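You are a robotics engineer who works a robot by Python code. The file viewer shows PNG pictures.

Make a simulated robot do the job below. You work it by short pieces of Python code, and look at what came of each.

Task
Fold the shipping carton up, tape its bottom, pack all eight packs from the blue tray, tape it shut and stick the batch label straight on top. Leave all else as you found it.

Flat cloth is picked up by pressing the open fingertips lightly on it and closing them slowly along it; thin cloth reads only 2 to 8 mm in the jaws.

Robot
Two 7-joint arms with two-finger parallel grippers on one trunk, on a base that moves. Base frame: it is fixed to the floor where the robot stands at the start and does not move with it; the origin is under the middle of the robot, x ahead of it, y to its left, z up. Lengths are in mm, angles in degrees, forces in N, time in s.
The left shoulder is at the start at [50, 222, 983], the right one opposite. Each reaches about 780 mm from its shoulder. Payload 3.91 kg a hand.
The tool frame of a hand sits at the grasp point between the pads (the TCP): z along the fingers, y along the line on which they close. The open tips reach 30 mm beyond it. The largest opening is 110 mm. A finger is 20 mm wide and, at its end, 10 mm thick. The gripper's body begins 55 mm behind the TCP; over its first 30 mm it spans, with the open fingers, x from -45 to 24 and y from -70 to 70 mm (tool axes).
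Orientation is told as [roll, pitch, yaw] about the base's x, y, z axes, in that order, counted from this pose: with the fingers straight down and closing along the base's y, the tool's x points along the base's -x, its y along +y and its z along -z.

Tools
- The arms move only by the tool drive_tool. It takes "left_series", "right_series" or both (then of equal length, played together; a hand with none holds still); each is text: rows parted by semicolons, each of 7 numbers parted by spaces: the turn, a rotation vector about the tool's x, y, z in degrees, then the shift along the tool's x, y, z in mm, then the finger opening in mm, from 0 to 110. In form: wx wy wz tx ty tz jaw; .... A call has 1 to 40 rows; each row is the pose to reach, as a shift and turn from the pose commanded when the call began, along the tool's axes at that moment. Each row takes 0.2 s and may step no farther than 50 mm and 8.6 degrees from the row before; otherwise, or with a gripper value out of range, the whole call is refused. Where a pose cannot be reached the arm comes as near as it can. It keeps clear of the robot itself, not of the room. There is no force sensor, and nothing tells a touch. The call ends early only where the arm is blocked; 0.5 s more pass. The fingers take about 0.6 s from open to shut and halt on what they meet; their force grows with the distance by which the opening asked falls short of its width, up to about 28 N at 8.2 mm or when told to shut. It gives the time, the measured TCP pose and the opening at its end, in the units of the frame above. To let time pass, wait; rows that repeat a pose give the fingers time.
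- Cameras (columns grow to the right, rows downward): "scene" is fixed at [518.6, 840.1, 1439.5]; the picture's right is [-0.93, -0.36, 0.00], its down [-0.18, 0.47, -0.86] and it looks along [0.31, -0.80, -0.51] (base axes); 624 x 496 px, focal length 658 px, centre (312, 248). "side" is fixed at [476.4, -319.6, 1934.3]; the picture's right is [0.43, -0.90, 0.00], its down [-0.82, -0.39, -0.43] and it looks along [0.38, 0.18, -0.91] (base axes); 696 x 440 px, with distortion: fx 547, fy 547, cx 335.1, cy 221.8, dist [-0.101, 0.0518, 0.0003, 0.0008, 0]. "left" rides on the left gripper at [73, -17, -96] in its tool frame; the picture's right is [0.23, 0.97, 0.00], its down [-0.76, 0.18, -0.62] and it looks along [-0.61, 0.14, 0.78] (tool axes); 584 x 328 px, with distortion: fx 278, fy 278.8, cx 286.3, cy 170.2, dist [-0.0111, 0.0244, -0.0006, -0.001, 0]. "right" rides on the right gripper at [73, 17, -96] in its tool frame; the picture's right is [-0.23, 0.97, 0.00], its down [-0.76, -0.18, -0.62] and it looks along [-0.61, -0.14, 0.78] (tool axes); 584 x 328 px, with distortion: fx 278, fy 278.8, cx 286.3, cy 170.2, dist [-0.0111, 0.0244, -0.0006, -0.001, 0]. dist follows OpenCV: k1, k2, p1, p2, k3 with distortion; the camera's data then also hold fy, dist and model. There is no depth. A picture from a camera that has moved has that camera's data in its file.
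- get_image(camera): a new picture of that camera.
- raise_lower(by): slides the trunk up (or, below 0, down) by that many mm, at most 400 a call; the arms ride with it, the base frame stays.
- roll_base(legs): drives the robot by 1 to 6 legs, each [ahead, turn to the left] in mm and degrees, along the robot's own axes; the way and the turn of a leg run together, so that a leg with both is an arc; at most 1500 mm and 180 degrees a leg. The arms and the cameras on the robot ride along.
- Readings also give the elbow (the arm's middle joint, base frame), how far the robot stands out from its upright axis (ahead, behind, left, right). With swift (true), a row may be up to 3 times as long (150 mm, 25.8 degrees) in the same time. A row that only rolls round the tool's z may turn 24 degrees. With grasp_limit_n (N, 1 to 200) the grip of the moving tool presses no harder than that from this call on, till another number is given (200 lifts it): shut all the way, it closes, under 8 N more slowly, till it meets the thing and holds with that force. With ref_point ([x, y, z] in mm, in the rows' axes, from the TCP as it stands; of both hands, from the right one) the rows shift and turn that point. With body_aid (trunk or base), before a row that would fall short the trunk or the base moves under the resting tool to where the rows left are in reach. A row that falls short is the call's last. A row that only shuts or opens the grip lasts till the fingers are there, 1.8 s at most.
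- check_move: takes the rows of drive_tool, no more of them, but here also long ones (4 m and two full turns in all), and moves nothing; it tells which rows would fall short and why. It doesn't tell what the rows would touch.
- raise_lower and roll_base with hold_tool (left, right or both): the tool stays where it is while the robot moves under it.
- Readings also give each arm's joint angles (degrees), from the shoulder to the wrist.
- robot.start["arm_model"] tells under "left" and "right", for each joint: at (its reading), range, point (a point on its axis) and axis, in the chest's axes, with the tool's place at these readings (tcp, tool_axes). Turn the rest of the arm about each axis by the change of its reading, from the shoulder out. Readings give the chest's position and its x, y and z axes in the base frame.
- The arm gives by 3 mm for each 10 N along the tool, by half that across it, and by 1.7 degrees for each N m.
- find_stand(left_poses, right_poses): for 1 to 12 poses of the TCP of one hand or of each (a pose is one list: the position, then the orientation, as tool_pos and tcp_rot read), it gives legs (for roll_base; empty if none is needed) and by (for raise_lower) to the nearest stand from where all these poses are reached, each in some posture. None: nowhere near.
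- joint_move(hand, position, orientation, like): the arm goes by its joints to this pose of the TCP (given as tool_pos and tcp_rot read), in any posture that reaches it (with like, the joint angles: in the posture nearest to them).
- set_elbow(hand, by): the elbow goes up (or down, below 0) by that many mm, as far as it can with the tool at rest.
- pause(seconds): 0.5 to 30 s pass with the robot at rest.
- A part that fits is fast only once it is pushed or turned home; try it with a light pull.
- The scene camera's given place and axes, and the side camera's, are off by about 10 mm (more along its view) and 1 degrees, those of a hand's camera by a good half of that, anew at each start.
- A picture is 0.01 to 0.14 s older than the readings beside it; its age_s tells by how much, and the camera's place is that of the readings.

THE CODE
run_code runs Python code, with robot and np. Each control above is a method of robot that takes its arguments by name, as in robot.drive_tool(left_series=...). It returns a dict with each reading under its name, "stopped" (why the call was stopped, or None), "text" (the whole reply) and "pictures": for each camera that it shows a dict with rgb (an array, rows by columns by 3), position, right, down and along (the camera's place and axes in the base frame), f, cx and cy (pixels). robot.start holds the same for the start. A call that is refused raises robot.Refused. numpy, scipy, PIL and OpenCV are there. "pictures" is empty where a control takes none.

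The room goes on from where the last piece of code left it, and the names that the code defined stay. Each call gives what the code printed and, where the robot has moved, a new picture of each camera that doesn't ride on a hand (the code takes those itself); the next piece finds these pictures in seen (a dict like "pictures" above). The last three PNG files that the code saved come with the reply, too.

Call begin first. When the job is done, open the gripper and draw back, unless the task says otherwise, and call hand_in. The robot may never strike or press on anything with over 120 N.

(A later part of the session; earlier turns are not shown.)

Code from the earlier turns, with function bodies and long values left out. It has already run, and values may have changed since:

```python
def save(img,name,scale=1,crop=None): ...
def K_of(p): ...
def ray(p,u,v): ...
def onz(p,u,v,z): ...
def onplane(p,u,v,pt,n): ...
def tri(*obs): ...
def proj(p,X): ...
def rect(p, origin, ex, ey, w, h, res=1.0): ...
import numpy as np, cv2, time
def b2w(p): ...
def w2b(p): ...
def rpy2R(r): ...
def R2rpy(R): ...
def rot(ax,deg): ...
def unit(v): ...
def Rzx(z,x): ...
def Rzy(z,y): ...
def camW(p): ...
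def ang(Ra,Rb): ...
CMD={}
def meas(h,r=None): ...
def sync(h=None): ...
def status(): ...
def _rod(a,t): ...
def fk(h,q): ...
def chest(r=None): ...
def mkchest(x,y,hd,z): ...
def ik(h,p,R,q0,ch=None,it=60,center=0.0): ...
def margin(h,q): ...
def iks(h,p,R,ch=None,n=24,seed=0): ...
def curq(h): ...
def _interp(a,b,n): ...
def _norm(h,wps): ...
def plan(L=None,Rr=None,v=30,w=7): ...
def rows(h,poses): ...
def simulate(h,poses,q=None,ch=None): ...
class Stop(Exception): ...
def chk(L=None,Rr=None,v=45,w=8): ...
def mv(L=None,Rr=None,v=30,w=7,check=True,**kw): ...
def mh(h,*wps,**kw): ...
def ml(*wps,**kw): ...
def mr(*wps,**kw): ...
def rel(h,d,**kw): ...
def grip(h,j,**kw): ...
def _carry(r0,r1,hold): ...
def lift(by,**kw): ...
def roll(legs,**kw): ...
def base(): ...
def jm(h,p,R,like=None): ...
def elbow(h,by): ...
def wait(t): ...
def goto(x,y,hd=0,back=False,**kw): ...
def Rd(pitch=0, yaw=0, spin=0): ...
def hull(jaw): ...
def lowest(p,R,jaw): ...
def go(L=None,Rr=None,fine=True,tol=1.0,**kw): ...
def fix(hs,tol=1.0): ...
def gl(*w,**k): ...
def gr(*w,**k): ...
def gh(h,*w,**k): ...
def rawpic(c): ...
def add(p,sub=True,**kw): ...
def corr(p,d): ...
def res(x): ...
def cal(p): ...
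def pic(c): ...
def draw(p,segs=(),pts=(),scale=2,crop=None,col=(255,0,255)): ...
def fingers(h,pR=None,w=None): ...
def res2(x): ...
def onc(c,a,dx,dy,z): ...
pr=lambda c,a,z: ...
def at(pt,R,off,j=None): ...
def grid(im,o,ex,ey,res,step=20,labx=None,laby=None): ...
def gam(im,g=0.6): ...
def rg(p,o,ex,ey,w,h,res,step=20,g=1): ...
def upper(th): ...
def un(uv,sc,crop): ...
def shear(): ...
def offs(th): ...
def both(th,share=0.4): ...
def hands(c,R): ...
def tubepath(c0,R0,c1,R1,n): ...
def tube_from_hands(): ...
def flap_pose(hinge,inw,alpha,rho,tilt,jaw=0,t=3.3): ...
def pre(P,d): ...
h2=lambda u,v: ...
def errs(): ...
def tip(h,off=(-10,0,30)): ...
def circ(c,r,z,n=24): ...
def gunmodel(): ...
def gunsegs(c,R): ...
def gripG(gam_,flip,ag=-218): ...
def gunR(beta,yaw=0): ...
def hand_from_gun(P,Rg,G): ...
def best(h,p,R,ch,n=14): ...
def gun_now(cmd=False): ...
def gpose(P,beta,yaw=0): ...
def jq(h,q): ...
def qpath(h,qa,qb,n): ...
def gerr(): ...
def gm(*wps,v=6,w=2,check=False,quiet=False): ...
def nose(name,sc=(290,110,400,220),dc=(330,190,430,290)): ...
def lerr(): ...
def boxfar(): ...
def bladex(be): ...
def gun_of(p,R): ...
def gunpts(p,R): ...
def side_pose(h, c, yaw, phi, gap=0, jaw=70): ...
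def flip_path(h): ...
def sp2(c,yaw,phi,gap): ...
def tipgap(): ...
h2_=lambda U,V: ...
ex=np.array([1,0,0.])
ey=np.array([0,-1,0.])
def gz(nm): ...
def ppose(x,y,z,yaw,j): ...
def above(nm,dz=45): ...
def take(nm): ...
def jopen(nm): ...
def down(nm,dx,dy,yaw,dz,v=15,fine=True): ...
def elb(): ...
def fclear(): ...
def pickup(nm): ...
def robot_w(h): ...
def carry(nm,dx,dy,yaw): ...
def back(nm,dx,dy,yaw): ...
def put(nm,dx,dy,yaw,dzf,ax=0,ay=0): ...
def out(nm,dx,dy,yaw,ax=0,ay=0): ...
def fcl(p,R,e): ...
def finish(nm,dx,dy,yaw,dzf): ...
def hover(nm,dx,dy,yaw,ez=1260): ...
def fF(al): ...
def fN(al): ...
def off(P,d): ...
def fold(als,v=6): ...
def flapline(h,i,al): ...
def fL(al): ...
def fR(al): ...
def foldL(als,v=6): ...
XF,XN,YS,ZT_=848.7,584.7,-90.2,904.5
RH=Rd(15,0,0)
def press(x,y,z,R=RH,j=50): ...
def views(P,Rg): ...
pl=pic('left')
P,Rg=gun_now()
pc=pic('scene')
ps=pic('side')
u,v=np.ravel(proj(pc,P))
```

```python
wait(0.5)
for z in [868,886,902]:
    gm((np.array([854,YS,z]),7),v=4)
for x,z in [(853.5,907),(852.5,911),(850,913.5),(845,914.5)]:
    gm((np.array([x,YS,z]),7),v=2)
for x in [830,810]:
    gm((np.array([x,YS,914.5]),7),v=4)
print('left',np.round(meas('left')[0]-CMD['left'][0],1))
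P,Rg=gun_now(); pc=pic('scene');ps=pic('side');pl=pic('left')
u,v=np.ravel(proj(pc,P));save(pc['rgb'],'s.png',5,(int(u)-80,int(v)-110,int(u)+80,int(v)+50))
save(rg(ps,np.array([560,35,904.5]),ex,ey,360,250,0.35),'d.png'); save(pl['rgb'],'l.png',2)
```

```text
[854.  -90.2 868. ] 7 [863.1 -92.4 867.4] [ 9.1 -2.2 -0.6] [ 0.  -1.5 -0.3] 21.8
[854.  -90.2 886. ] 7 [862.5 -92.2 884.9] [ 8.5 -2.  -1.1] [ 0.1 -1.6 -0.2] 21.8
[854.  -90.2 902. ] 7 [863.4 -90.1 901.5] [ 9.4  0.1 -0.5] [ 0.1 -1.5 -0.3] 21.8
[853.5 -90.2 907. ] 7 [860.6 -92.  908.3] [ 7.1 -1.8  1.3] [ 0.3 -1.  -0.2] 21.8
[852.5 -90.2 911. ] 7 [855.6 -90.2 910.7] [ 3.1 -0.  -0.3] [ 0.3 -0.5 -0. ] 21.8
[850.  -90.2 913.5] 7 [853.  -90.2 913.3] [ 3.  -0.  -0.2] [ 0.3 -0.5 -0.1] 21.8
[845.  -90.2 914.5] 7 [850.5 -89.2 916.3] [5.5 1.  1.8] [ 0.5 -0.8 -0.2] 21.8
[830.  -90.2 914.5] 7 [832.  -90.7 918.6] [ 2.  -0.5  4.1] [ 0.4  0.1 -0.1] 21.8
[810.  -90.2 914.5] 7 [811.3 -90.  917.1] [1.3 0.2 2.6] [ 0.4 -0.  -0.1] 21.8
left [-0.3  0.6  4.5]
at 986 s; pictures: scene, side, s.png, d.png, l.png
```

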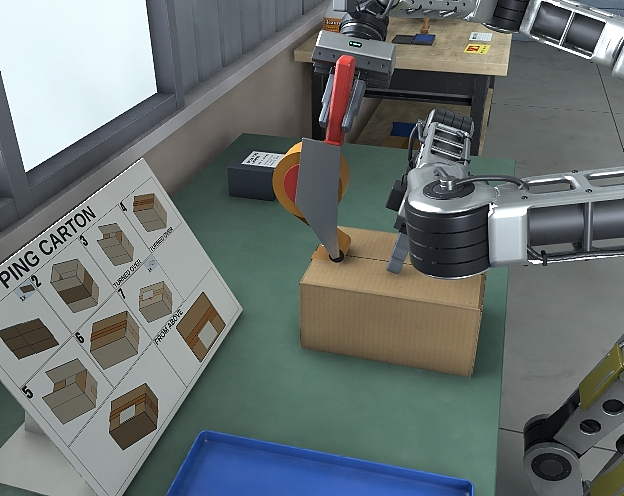

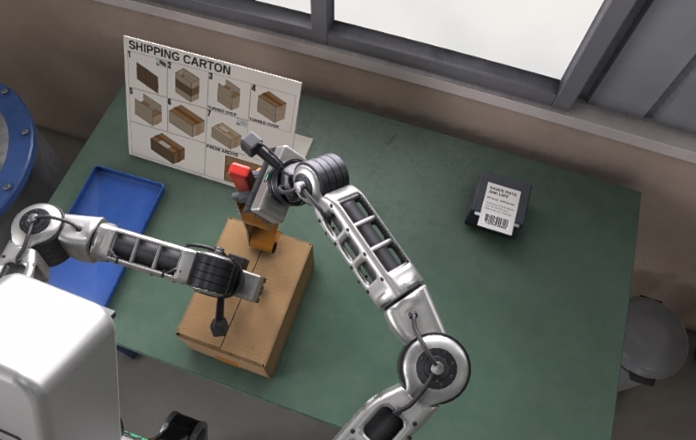

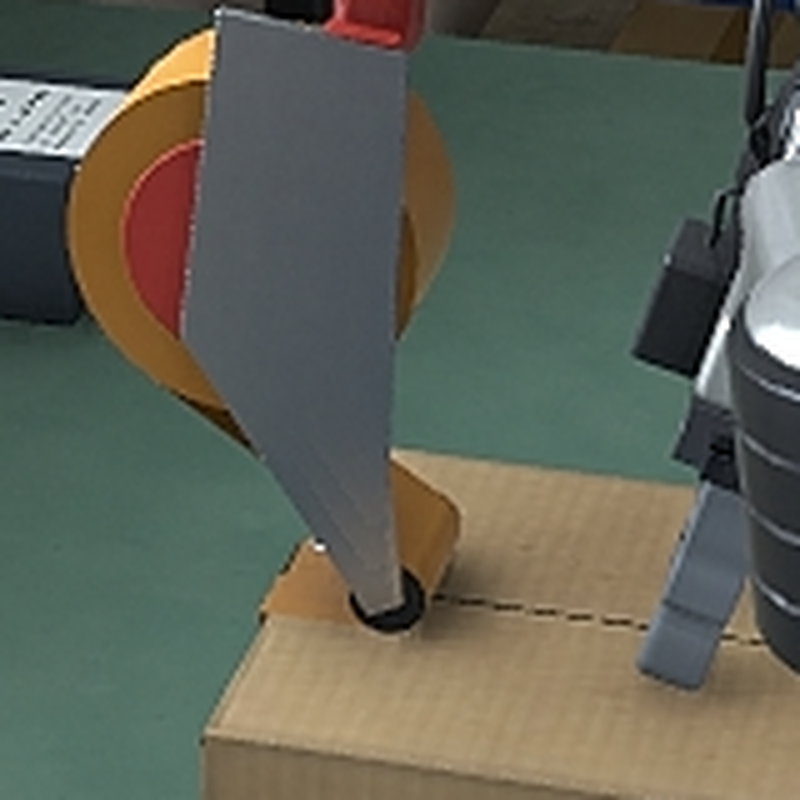

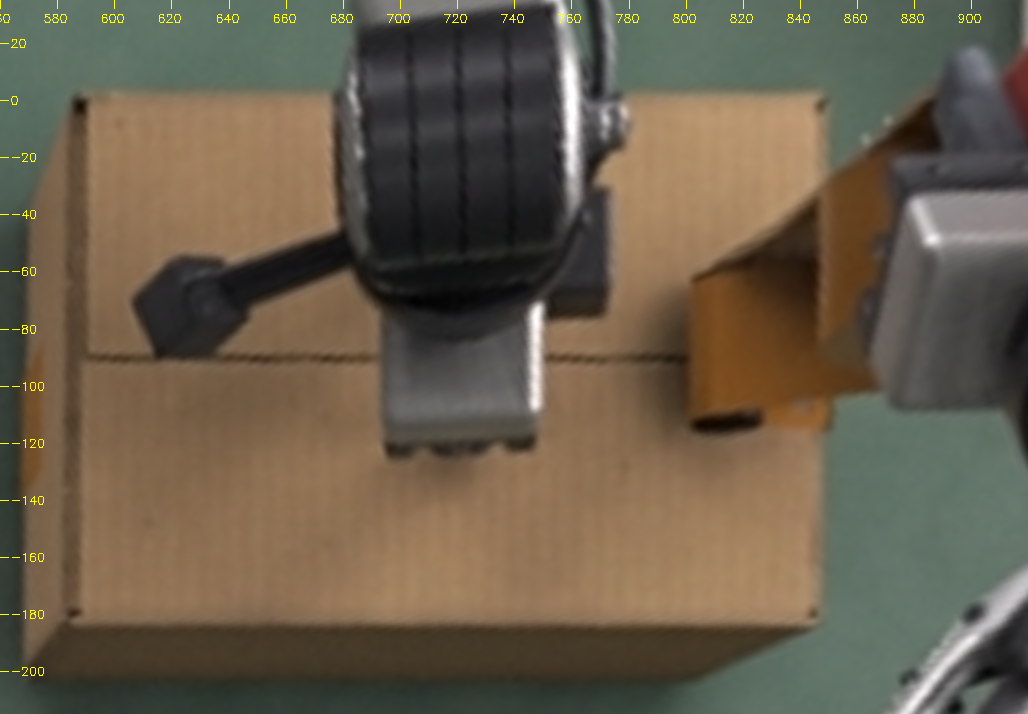

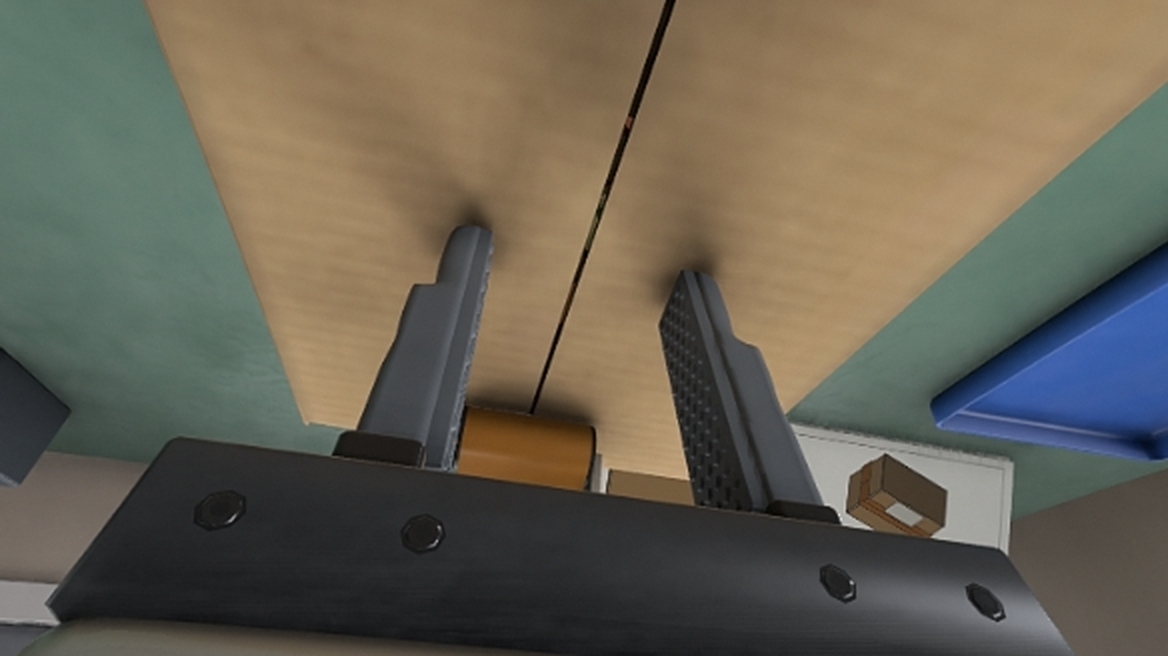

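```python
for x in [792,774]:
    gm((np.array([x,YS,914.5]),7),v=4)
ml(press(710,YS,908),v=3,check=False)
ml(press(700,YS,935),v=8,check=False)
pl=pic('left'); save(pl['rgb'],'l.png',2)
gl(press(680,60,990),(np.array([700,120,1020.]),Rd(35,-60,0),30),v=25,fine=False) if False else ml(press(680,60,990),(np.array([700,120,1020.]),Rd(35,-60,0),30),v=25)
gm((np.array([765,YS,914.5]),22),v=4,w=2)
status()
P,Rg=gun_now(); pc=pic('scene');ps=pic('side')
save(rg(ps,np.array([560,35,904.5]),ex,ey,360,250,0.35),'d.png')
```

```text
[792.  -90.2 914.5] 7 [792.9 -89.  917.6] [0.9 1.2 3.1] [ 0.3 -0.  -0.1] 21.8
[774.  -90.2 914.5] 7 [774.2 -90.4 916.5] [ 0.2 -0.2  2. ] [ 0.3  0.2 -0.2] 21.8
[765.  -90.2 914.5] 22 [769.7 -91.  915.6] [ 4.7 -0.8  1.1] [ 0.3 -0.6  0.1] 21.8
left p [ 700.4  120.8 1019.2] z [0.29, -0.5, -0.82] x [-0.41, 0.7, -0.58] w 30.1 err [ 0.4  0.8 -0.8] 0.4 q [76.3, 75.0, -74.5, 123.6, 96.7, -59.5, -14.1] elb [ 435.2  416.  1153.3]
right p [ 713.3  -94.6 1132.4] z [0.27, 0.71, -0.65] x [-0.27, 0.7, 0.66] w 21.8 err [ 2.3 -2.2  0.5] 0.7 q [111.6, 43.4, -97.5, 118.2, -79.0, 40.0, -22.3] elb [ 563.5 -497.9 1255.9]
t 998.5 base [297.7 -91.8] 0.3 chest z 1173.5 stopped None
at 999 s; pictures: scene, side, l.png, d.png
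```

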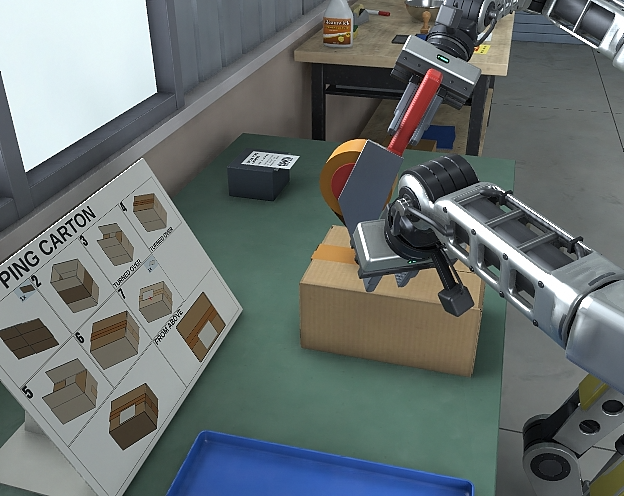

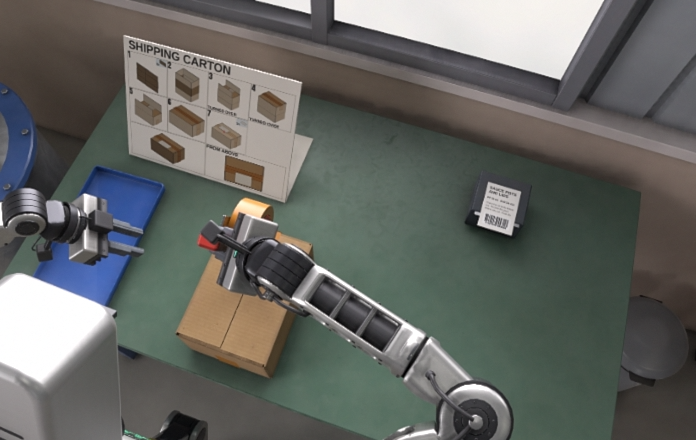

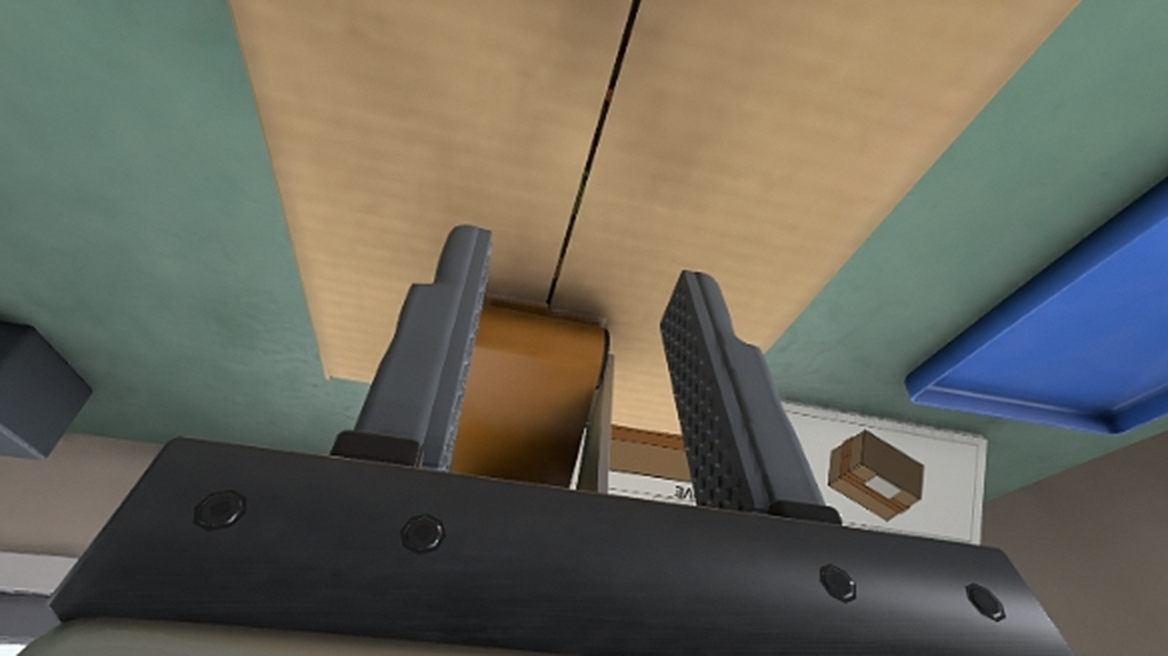

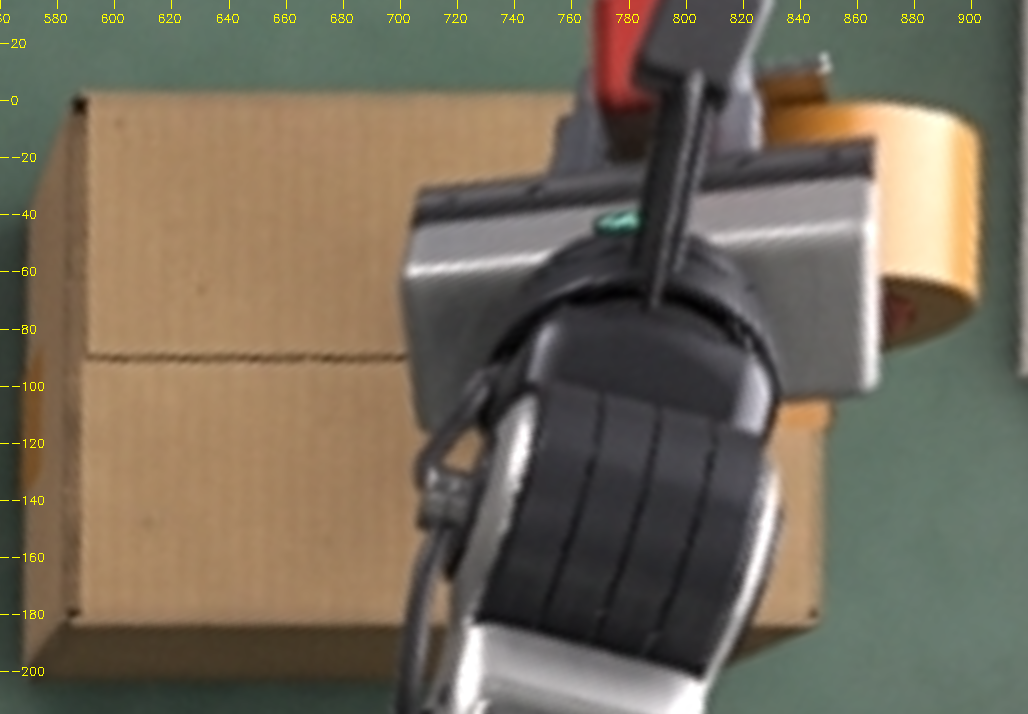

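```python
print(gun_now(True)[0],gerr())
roll([[-170,0]],hold_tool='right')
print(gun_now(True)[0],gerr()); status()
P,_=gun_now(True)
gm((np.array([745,YS,914.0]),25),v=4)
gm((np.array([720,YS,913.5]),30),v=4)
gm((np.array([690,YS,913.0]),35),v=4)
status()
ps=pic('side'); save(rg(ps,np.array([560,35,904.5]),ex,ey,360,250,0.35),'d.png')
```

```text
[765.  -90.2 914.5] (array([769.7, -91. , 915.6]), array([ 4.7, -0.8,  1.1]), array([ 0.3, -0.6,  0.1]), 21.8)
[765.  -90.2 914.5] (array([767.8, -91.9, 917. ]), array([ 2.8, -1.7,  2.5]), array([ 0.4, -0.7, -0.1]), 21.8)
left p [ 530.6  119.1 1018.9] z [0.29, -0.5, -0.82] x [-0.41, 0.71, -0.58] w 30.1 err [0. 0. 0.] 0.0 q [76.1, 75.0, -74.7, 123.6, 96.4, -59.2, -14.1] elb [ 267.   415.1 1154.7]
right p [ 711.1  -95.4 1133.7] z [0.28, 0.71, -0.65] x [-0.27, 0.7, 0.66] w 21.8 err [ 0.1 -2.9  1.8] 0.8 q [98.9, 26.0, -88.8, 72.2, -62.9, 51.8, -58.4] elb [ 450.  -421.7 1220.6]
t 1002.5 base [127.3 -92.2] 0.4 chest z 1174.9 stopped None
[745.  -90.2 914. ] 25 [750.8 -91.  918.9] [ 5.8 -0.8  4.9] [ 0.2 -0.9 -0.2] 21.8
[720.  -90.2 913.5] 30 [726.8 -90.8 918.2] [ 6.8 -0.6  4.7] [ 0.2 -1.2  0. ] 21.8
[690.  -90.2 913. ] 35 [699.2 -92.3 917.3] [ 9.2 -2.1  4.3] [ 0.2 -1.7 -0.1] 21.8
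left p [ 530.   120.  1018.9] z [0.29, -0.5, -0.82] x [-0.41, 0.7, -0.58] w 30.1 err [-0.5  0.9  0. ] 0.1 q [76.0, 75.0, -74.7, 123.6, 96.4, -59.1, -14.2] elb [ 267.   415.1 1154.7]
right p [ 591.7  -95.1 1113.9] z [0.43, 0.71, -0.56] x [-0.42, 0.71, 0.57] w 21.8 err [ 3.2 -2.7  1.2] 1.7 q [106.3, 42.1, -100.0, 115.6, -99.4, 32.6, -21.0] elb [ 404.9 -494.9 1236.6]
t 1010.0 base [127.3 -92.2] 0.4 chest z 1175.1 stopped None
at 1010 s; pictures: scene, side, d.png
```

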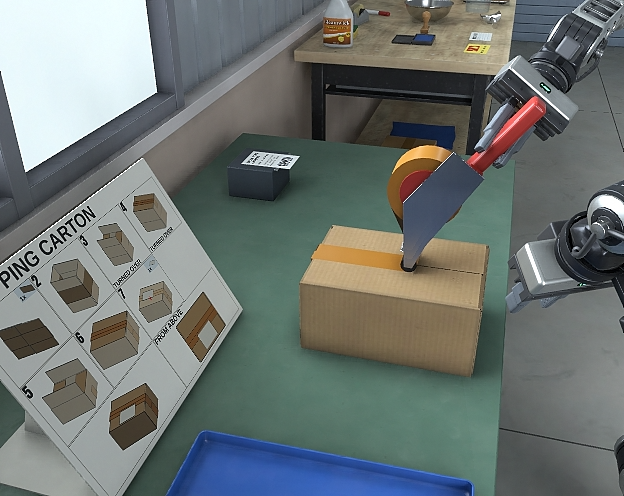

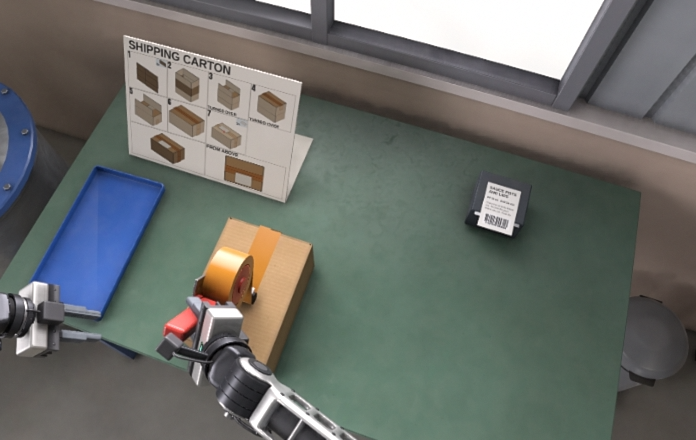

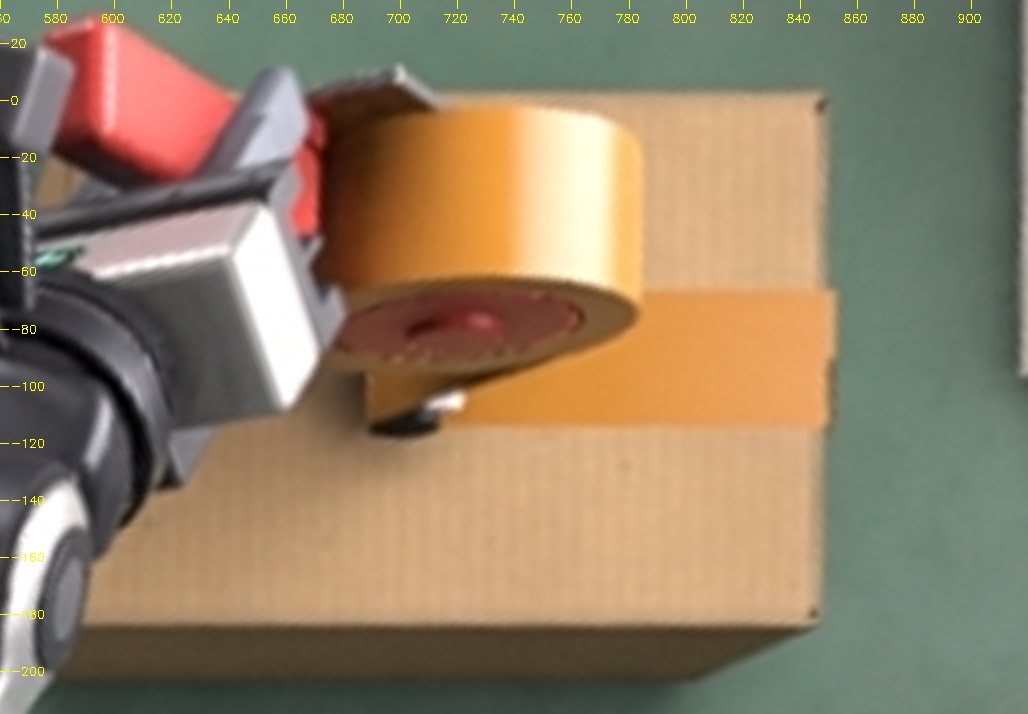

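```python
roll([[-112,0]],hold_tool='right'); print(gun_now(True)[0],gerr())
lift(-45,hold_tool='right'); print(gun_now(True)[0],gerr()); status()
```

```text
[690.  -90.2 913. ] (array([697.8, -90.2, 918. ]), array([ 7.8, -0. ,  5. ]), array([ 0.3, -1.5,  0. ]), 21.8)
[690.  -90.2 913. ] (array([697.8, -91.1, 918.3]), array([ 7.8, -0.9,  5.3]), array([ 0.2, -1.5, -0.2]), 21.8)
left p [418.5 119.3 974.6] z [0.29, -0.5, -0.82] x [-0.41, 0.7, -0.58] w 30.1 err [0. 0. 0.] 0.0 q [77.8, 75.1, -75.9, 123.7, 97.0, -59.3, -14.0] elb [ 155.5  412.1 1112.3]
right p [ 590.9  -93.7 1115.2] z [0.43, 0.71, -0.57] x [-0.42, 0.71, 0.57] w 21.8 err [ 2.5 -1.3  2.5] 1.5 q [103.2, 30.9, -91.7, 84.0, -72.8, 41.0, -53.9] elb [ 326.4 -447.7 1187.7]
t 1014.3 base [ 13.1 -90.6] 0.1 chest z 1127.7 stopped None
at 1014 s; pictures: scene, side
```

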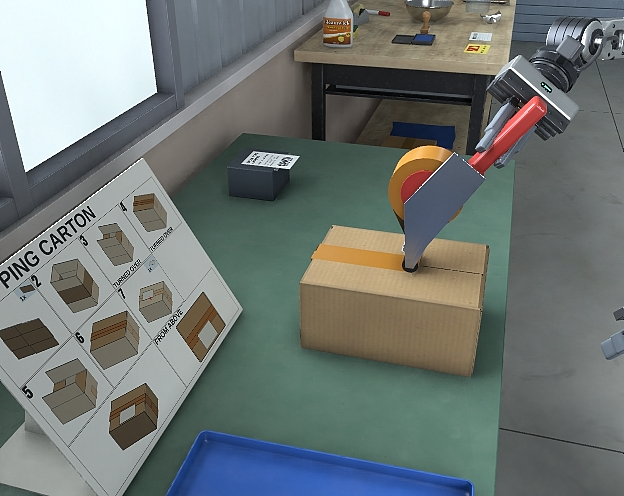

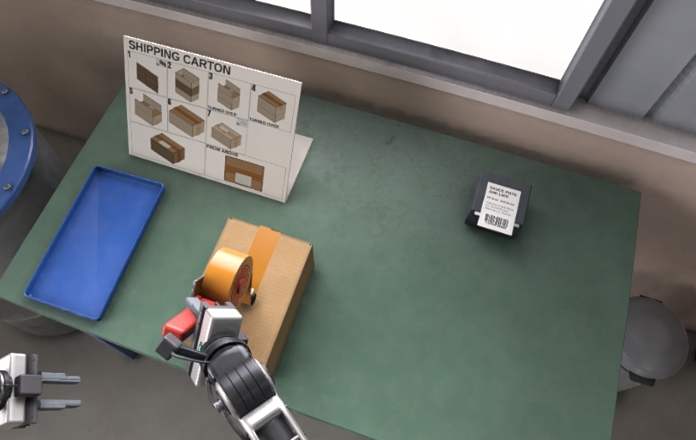

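```python
gm((np.array([660,YS,912.0]),41),v=4)
gm((np.array([628,YS,911.0]),47),v=4)
gm((np.array([597,YS,910.0]),52),v=4)
status()
def dense(P,be):
    Rg=gunR(be,0); pts=[]
    for s in gunsegs(np.array(P,float),Rg):
        s=np.array(s)
        for a,b in zip(s[:-1],s[1:]): pts+=list(np.linspace(a,b,6))
    pts=np.array(pts); return np.vstack([pts,pts+[0,6,0]])
def handpts(p,R,j):
    H=[]
    for x in np.linspace(-45,24,5):
        for y in np.linspace(-70,70,9):
            for z in (-55,-85,-115): H.append([x,y,z])
    for a in np.radians(np.arange(0,360,20)):
        for z in (-140,-165,-190,-215,-235): H.append([55*np.cos(a),55*np.sin(a),z])
    H+=[[95,y,z] for y in(-35,0) for z in(-80,-115)]+[[x,s*(j/2+15),z] for x in(-10,10) for s in(1,-1) for z in (30,0,-30)]
    return p+np.array(H)@R.T
GP_=[dense(*a) for a in [([600,YS,917],52),([575,YS,904],54),([573,YS,845],54),([570,YS,845],33),([570,YS,845],42)]]
for x,y,pit,yw,j in [(668,-48,25,-55,30),(680,-60,25,-55,30),(680,-55,22,-40,30),(690,-60,25,-35,30),(685,-50,22,-30,30)]:
    P=press(x,y,898,Rd(pit,yw,0),j); hp=handpts(*P)
    r=ik('left',P[0],P[1],np.array([80,10,-80,50,90,-70,-20.]),chest())
    print(x,y,pit,yw,[round(float(np.linalg.norm(g[:,None]-hp[None],axis=2).min())) for g in GP_],np.round(r[0]),round(r[1],1))
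```

```text
[660.  -90.2 912. ] 41 [668.7 -90.5 918.8] [ 8.7 -0.3  6.8] [ 0.2 -1.7 -0.3] 21.8
[628.  -90.2 911. ] 47 [638.1 -91.4 917.3] [10.1 -1.2  6.3] [ 0.3 -2.5 -0.2] 21.8
[597.  -90.2 910. ] 52 [609.3 -90.8 918. ] [12.3 -0.6  8. ] [ 0.2 -2.8 -0.4] 21.8
left p [418.3 119.1 974.6] z [0.29, -0.5, -0.82] x [-0.41, 0.7, -0.58] w 30.1 err [-0.1 -0.2  0. ] 0.0 q [77.6, 75.2, -76.1, 123.7, 96.8, -59.0, -14.1] elb [ 152.8  414.4 1114. ]
right p [ 446.3  -92.7 1071.6] z [0.58, 0.7, -0.4] x [-0.57, 0.71, 0.41] w 21.8 err [ 4.8 -0.2  0.3] 2.8 q [97.8, 45.7, -93.9, 130.0, -138.4, 39.4, -1.4] elb [ 286.6 -509.  1158.4]
t 1023.2 base [ 13.1 -90.6] 0.1 chest z 1128.2 stopped None
668 -48 25 -55 [7, 13, 15, 3, 4] [ 84.   6. -79.  37.  89. -69. -27.] 0.0
680 -60 25 -55 [3, 16, 21, 5, 1] [ 85.  -2. -78.  22.  91. -69. -34.] 0.1
680 -55 22 -40 [3, 8, 30, 2, 9] [ 86.  -1. -82.  28.  86. -69. -13.] 0.2
690 -60 25 -35 [3, 16, 38, 3, 20] [ 85.  -0. -82.  29.  84. -65.  -6.] 0.2
685 -50 22 -30 [4, 19, 41, 4, 22] [ 86.  -1. -84.  29.  83. -68.  -1.] 0.0
at 1023 s; pictures: scene, side
```

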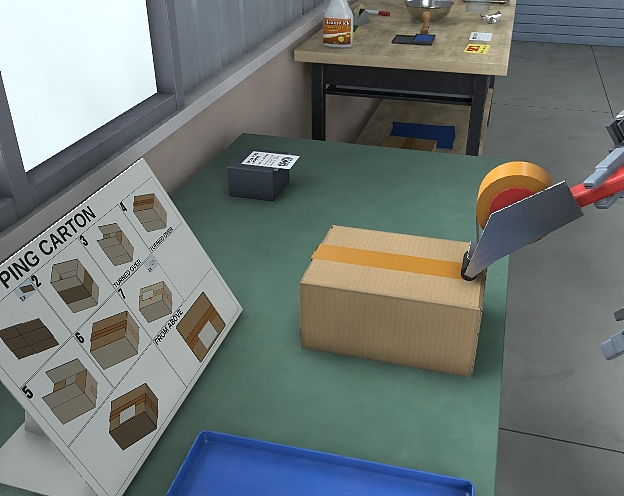

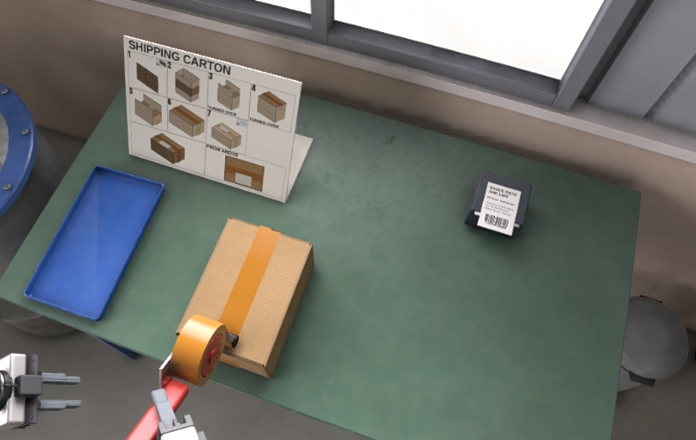

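```python
def handpts(p,R,j):
    H=[]
    for x in np.linspace(-26,24,4):
        for y in np.linspace(-70,70,11):
            for z in (-55,-75,-95,-115): H.append([x,y,z])
    H+=[[-45,y,z] for y in(-22,0,22) for z in(-55,-85,-125)]
    for a in np.radians(np.arange(0,360,20)):
        for z in (-140,-165,-190,-215,-235): H.append([55*np.cos(a),55*np.sin(a),z])
    H+=[[95,y,z] for y in(-35,0) for z in(-80,-115)]+[[x,s*(j/2+15),z] for x in(-10,10) for s in(1,-1) for z in (30,0,-30)]
    return p+np.array(H)@R.T
GP_=[dense(*a) for a in [([608,YS,917],50),([575,YS,904],52),([573,YS,845],52),([570,YS,845],32),([570,YS,845],42)]]
for x,y,pit,yw,j in [(650,-35,28,-70,60),(655,-30,25,-70,50),(655,-40,28,-75,60),(660,-30,25,-60,40),(645,-35,25,-80,60),(665,-28,22,-55,30)]:
    P=press(x,y,898,Rd(pit,yw,0),j); hp=handpts(*P)
    r=ik('left',P[0],P[1],np.array([80,10,-80,50,90,-70,-20.]),chest())
    print(x,y,pit,yw,[round(float(np.linalg.norm(g[:,None]-hp[None],axis=2).min())) for g in GP_],np.round(r[0]),round(r[1],1))
```

```text
650 -35 28 -70 [1, 12, 14, 7, 12] [ 82.  12. -76.  42.  94. -72. -44.] 0.0
655 -30 25 -70 [7, 16, 19, 16, 10] [ 83.   8. -77.  36.  94. -74. -46.] 0.1
655 -40 28 -75 [3, 15, 18, 8, 11] [ 83.   7. -75.  32.  96. -74. -54.] 0.0
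660 -30 25 -60 [2, 14, 19, 6, 7] [ 83.  10. -78.  41.  91. -70. -33.] 0.2
645 -35 25 -80 [1, 16, 17, 12, 18] [ 83.   6. -76.  32.  96. -78. -58.] 0.1
665 -28 22 -55 [6, 19, 22, 5, 8] [ 84.   7. -80.  36.  89. -72. -28.] 0.0
at 1023 s; pictures: none, as the robot has not moved
```

```python
for x,y,pit,yw,j in [(655,-18,25,-75,60),(650,-15,25,-85,60),(645,-15,28,-85,70),(660,-20,28,-72,50),(640,-14,25,-90,70)]:
    P=press(x,y,898,Rd(pit,yw,0),j); hp=handpts(*P)
    r=ik('left',P[0],P[1],np.array([80,10,-80,50,90,-70,-20.]),chest())
    D_=[np.linalg.norm(g[:,None]-hp[None],axis=2) for g in GP_]
    i,k=np.unravel_index(D_[0].argmin(),D_[0].shape)
    print(x,y,pit,yw,[round(float(d.min())) for d in D_],np.round(GP_[0][i]),np.round(hp[k]),np.round(r[0]),round(r[1],1))
```

```text
655 -18 25 -75 [13, 30, 31, 26, 27] [615. -60. 908.] [616. -47. 906.] [ 84.   8. -76.  31.  96. -76. -55.] 0.1
650 -15 25 -85 [23, 31, 44, 32, 40] [607. -60. 905.] [607. -37. 906.] [ 85.   3. -75.  21.  98. -81. -70.] 0.2
645 -15 28 -85 [23, 25, 42, 28, 35] [599. -60. 909.] [597. -37. 907.] [ 83.   8. -74.  29.  99. -80. -68.] 0.0
660 -20 28 -72 [15, 31, 33, 29, 26] [619. -60. 912.] [627. -49. 907.] [ 82.  10. -75.  34.  96. -74. -52.] 0.0
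640 -14 25 -90 [29, 28, 41, 31, 36] [598. -60. 911.] [590. -32. 906.] [ 84.   5. -75.  25.  98. -83. -73.] 0.2
at 1023 s; pictures: none, as the robot has not moved
```

```python
RP=Rd(26,-78,0)
gl(press(560,130,985,RP,50),press(652,20,945,RP,50),press(652,-19,915,RP,50),v=20)
for z in [906,901,897]:
    ml(press(652,-19,z,RP,50),v=3,check=False); print(z,np.round(meas('left')[0]-CMD['left'][0],1),np.round(tip('left',(10,0,30)),1))
status(); print(gerr())
ps=pic('side'); save(rg(ps,np.array([540,35,904.5]),ex,ey,360,250,0.35),'d.png')
pl=pic('left'); save(pl['rgb'],'l.png',2)
```

```text
906 [ 0.2 -0.   0.3] [652.2 -19.  906.2]
901 [-0.8 -0.3  2.1] [651.3 -19.5 903.1]
897 [-0.9 -0.2  5.9] [651.3 -19.4 902.9]
left p [650.3 -15.2 934.2] z [0.09, -0.43, -0.9] x [-0.18, 0.88, -0.44] w 49.7 err [-0.9 -0.2  5.9] 0.5 q [82.9, 8.0, -74.6, 30.9, 96.4, -77.0, -59.3] elb [ 358.4  157.9 1103.4]
right p [ 444.7  -93.5 1072.1] z [0.58, 0.7, -0.41] x [-0.57, 0.71, 0.41] w 21.8 err [ 3.2 -1.1  0.8] 2.5 q [96.5, 45.8, -94.2, 130.0, -140.0, 39.1, -1.0] elb [ 287.9 -513.  1160.5]
t 1030.7 base [ 13.1 -90.6] 0.1 chest z 1136.8 stopped None
(array([607. , -91.3, 917.7]), array([10. , -1.1,  7.7]), array([ 0.3, -2.5, -0.3]), 21.8)
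at 1031 s; pictures: scene, side, d.png, l.png
```

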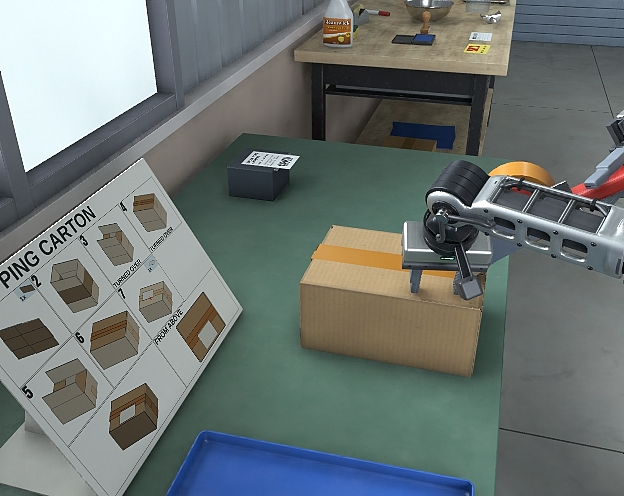

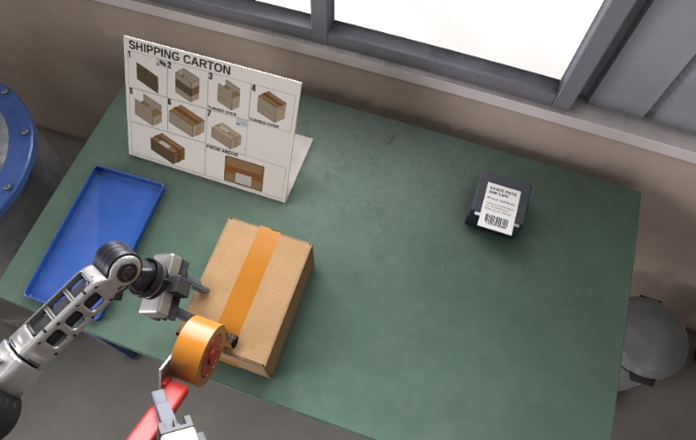

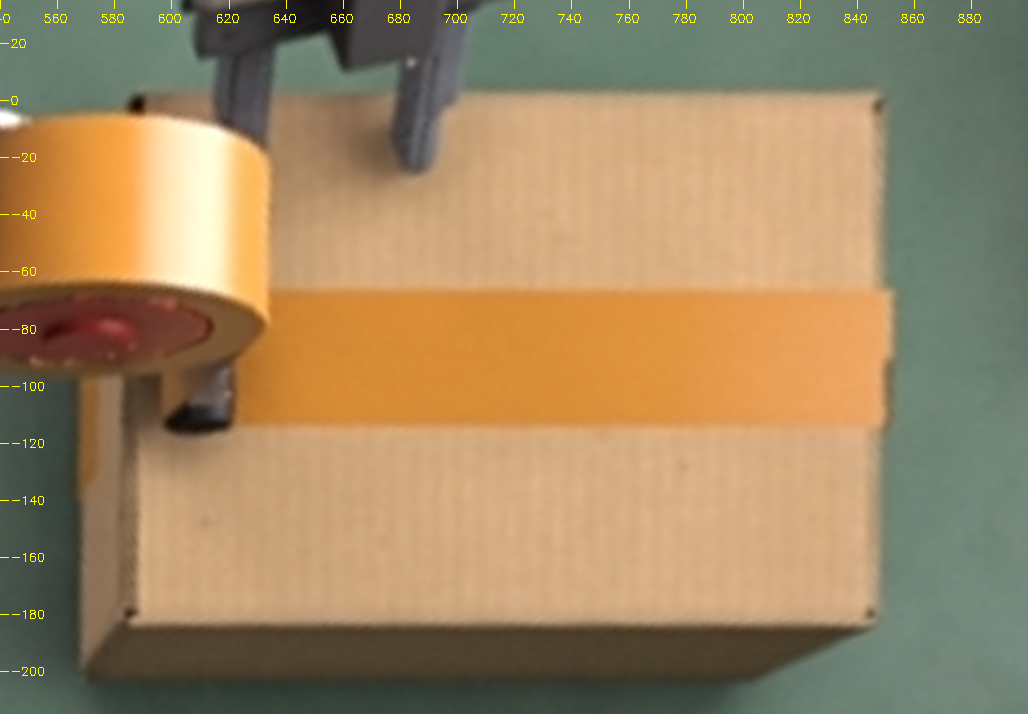

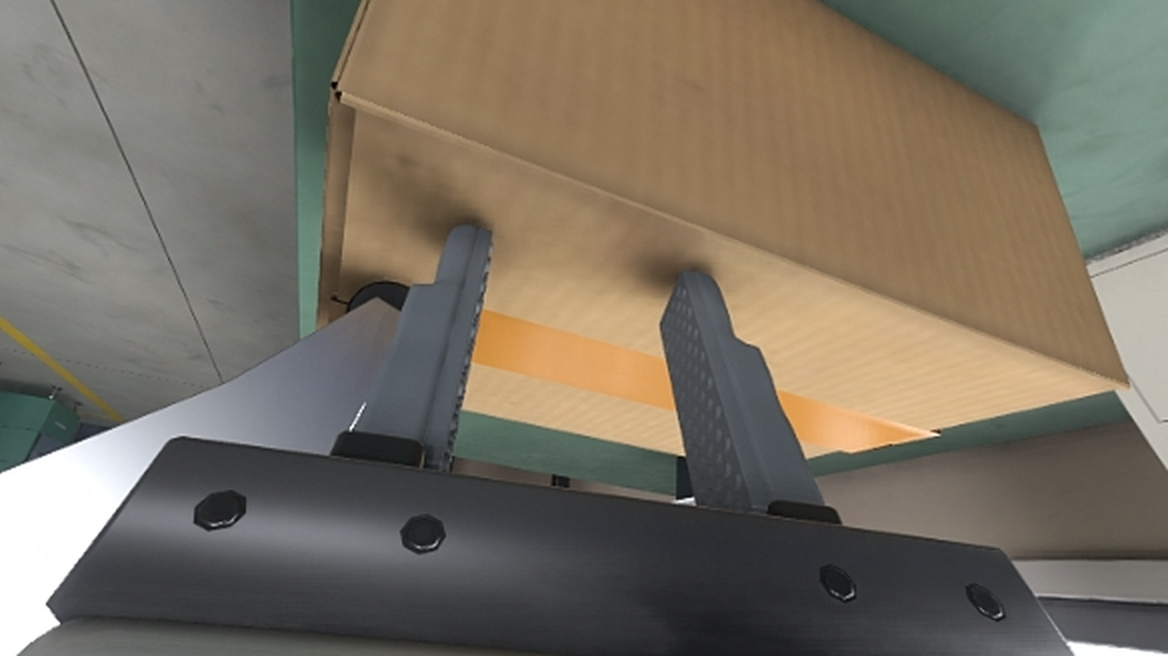

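```python
print([ (b,np.round(bladex(b),1)) for b in (30,34,40,46,50,52,54,56)])
print(chk(Rr=[gpose(np.array([576,YS,910.]),55),gpose(np.array([576,YS,851.]),55),gpose(np.array([572,YS,851.]),33)]))
elbow('right',-70); print(gerr(),np.round(curq('right')),lerr())
print(chk(Rr=[gpose(np.array([576,YS,910.]),55),gpose(np.array([576,YS,851.]),55),gpose(np.array([572,YS,851.]),33)]))
```

```text
[(30, np.float64(16.6)), (34, np.float64(15.0)), (40, np.float64(12.3)), (46, np.int64(12)), (50, np.int64(12)), (52, np.int64(12)), (54, np.int64(12)), (56, np.int64(12))]
every row is in reach
(array([607.4, -91.6, 916.9]), array([10.4, -1.4,  6.9]), array([ 0.3, -2.4, -0.4]), 21.8) [  85.   45.  -79.  130. -133.   47.  -12.] (array([-0.9, -0.2,  5.9]), array([-0.3, -0.3, -0.4]))
every row is in reach
at 1032 s; pictures: scene, side
```

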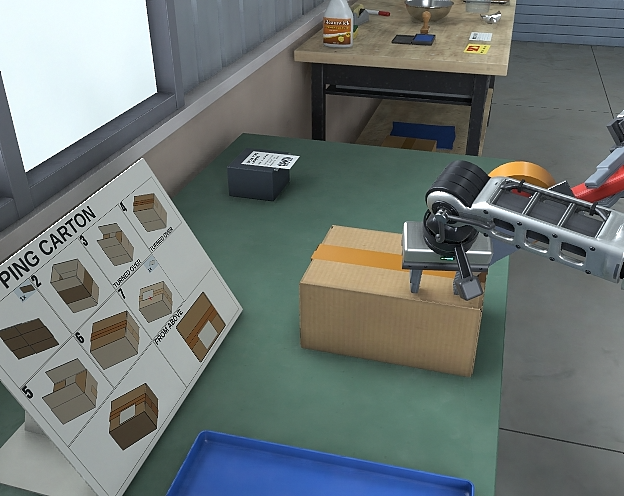

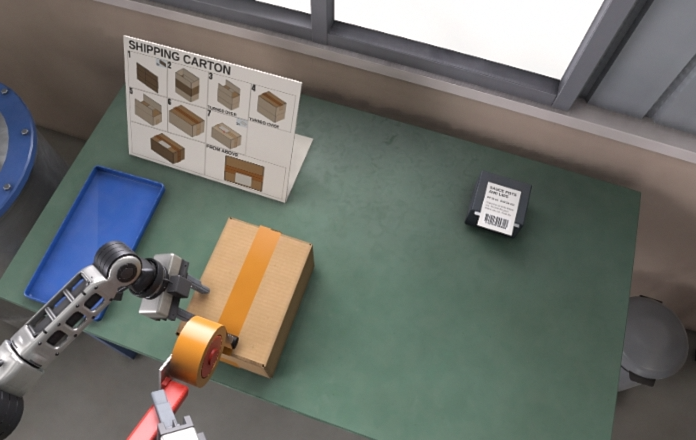

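```python
for x,z,be in [(586,910,54),(579.5,910,55),(576,910,55),(575,907,55),(575.5,902,55),(576,894,55)]:
    gm((np.array([x,YS,z]),be),v=2.5)
print(lerr(),np.round(curq('right')))
pl=pic('left'); save(pl['rgb'],'l.png',2)
ps=pic('side'); save(rg(ps,np.array([540,35,904.5]),ex,ey,360,250,0.35),'d.png')
```

```text
[586.  -90.2 910. ] 54 [596.1 -89.6 917.1] [10.1  0.6  7.1] [ 0.3 -2.6 -0. ] 21.8
[579.5 -90.2 910. ] 55 [590.  -89.6 917.1] [10.5  0.6  7.1] [ 0.3 -2.7  0. ] 21.8
[576.  -90.2 910. ] 55 [582.6 -89.4 915.6] [6.6 0.8 5.6] [ 0.3 -2.2  0.1] 21.8
[575.  -90.2 907. ] 55 [577.2 -89.  911.1] [2.2 1.2 4.1] [ 0.4 -1.4  0. ] 21.8
[575.5 -90.2 902. ] 55 [578.6 -88.9 911. ] [3.1 1.3 9. ] [ 0.3 -2.3  0.2] 21.8
[576.  -90.2 894. ] 55 [577.6 -88.2 910.4] [ 1.6  2.  16.4] [ 0.6 -3.1  0.4] 22.1
(array([-1.2, -0.2,  5.9]), array([-0.3, -0.3, -0.2])) [  79.   46.  -78.  139. -145.   50.   -7.]
at 1039 s; pictures: scene, side, l.png, d.png
```

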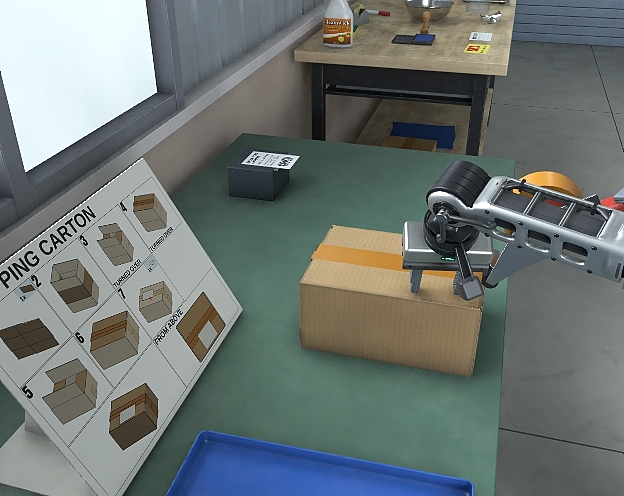

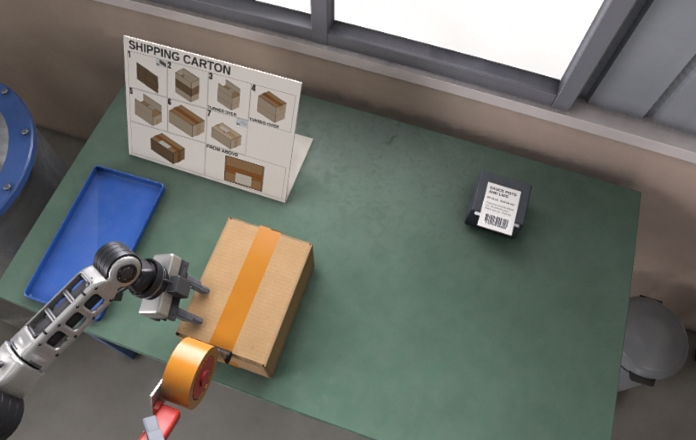

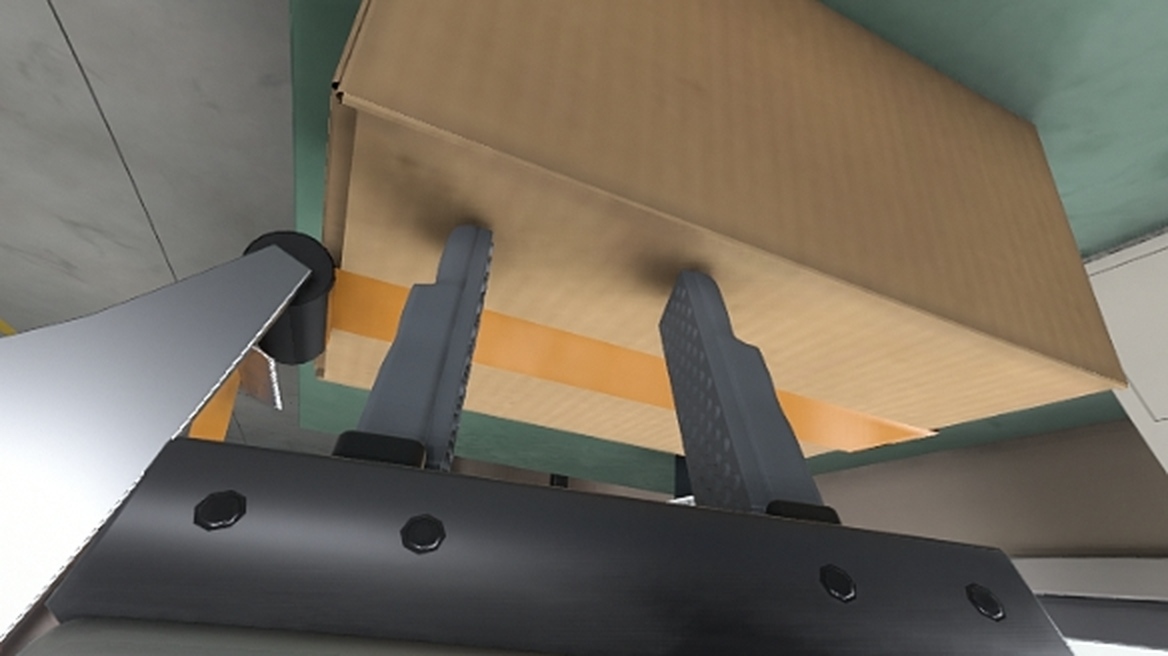

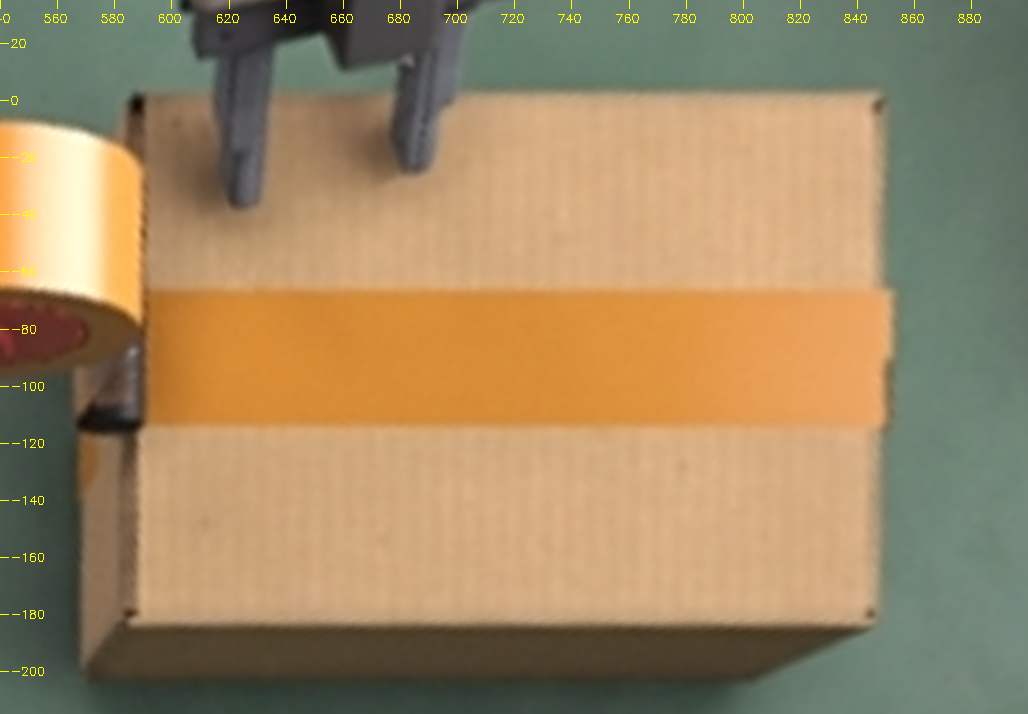

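```python
for x,z,be in [(574.5,902,55),(572.5,905,55),(570.5,903,55),(569.5,900,55),(569.5,896,55)]:
    gm((np.array([x,YS,z]),be),v=2)
print(lerr(),np.round(curq('right')))
P,Rg=gun_now()
pl=pic('left'); save(draw(pl,gunsegs(P,Rg),scale=4,crop=(60,70,260,230)),'l.png')
pc=pic('scene'); u,v=np.ravel(proj(pc,P));save(draw(pc,gunsegs(P,Rg),scale=5,crop=(int(u)-40,int(v)-130,min(624,int(u)+140),int(v)+50)),'s.png')
```

```text
[574.5 -90.2 902. ] 55 [578.1 -87.9 910. ] [3.6 2.3 8. ] [ 0.5 -2.1  0.4] 22.1
[572.5 -90.2 905. ] 55 [577.5 -88.  909.9] [5.  2.2 4.9] [ 0.5 -1.9  0.4] 22.1
[570.5 -90.2 903. ] 55 [577.8 -87.9 909.8] [7.3 2.3 6.8] [ 0.5 -2.1  0.2] 22.1
[569.5 -90.2 900. ] 55 [570.6 -92.  893.7] [ 1.1 -1.8 -6.3] [ 0.3  0.2 -0.2] 21.4
[569.5 -90.2 896. ] 55 [571.8 -90.  892.9] [ 2.3  0.2 -3.1] [0.4 0.1 0. ] 21.9
(array([-0.9, -0.2,  5.9]), array([-0.3, -0.1, -0.2])) [  79.   46.  -78.  138. -143.   50.   -7.]
at 1043 s; pictures: scene, side, l.png, s.png
```

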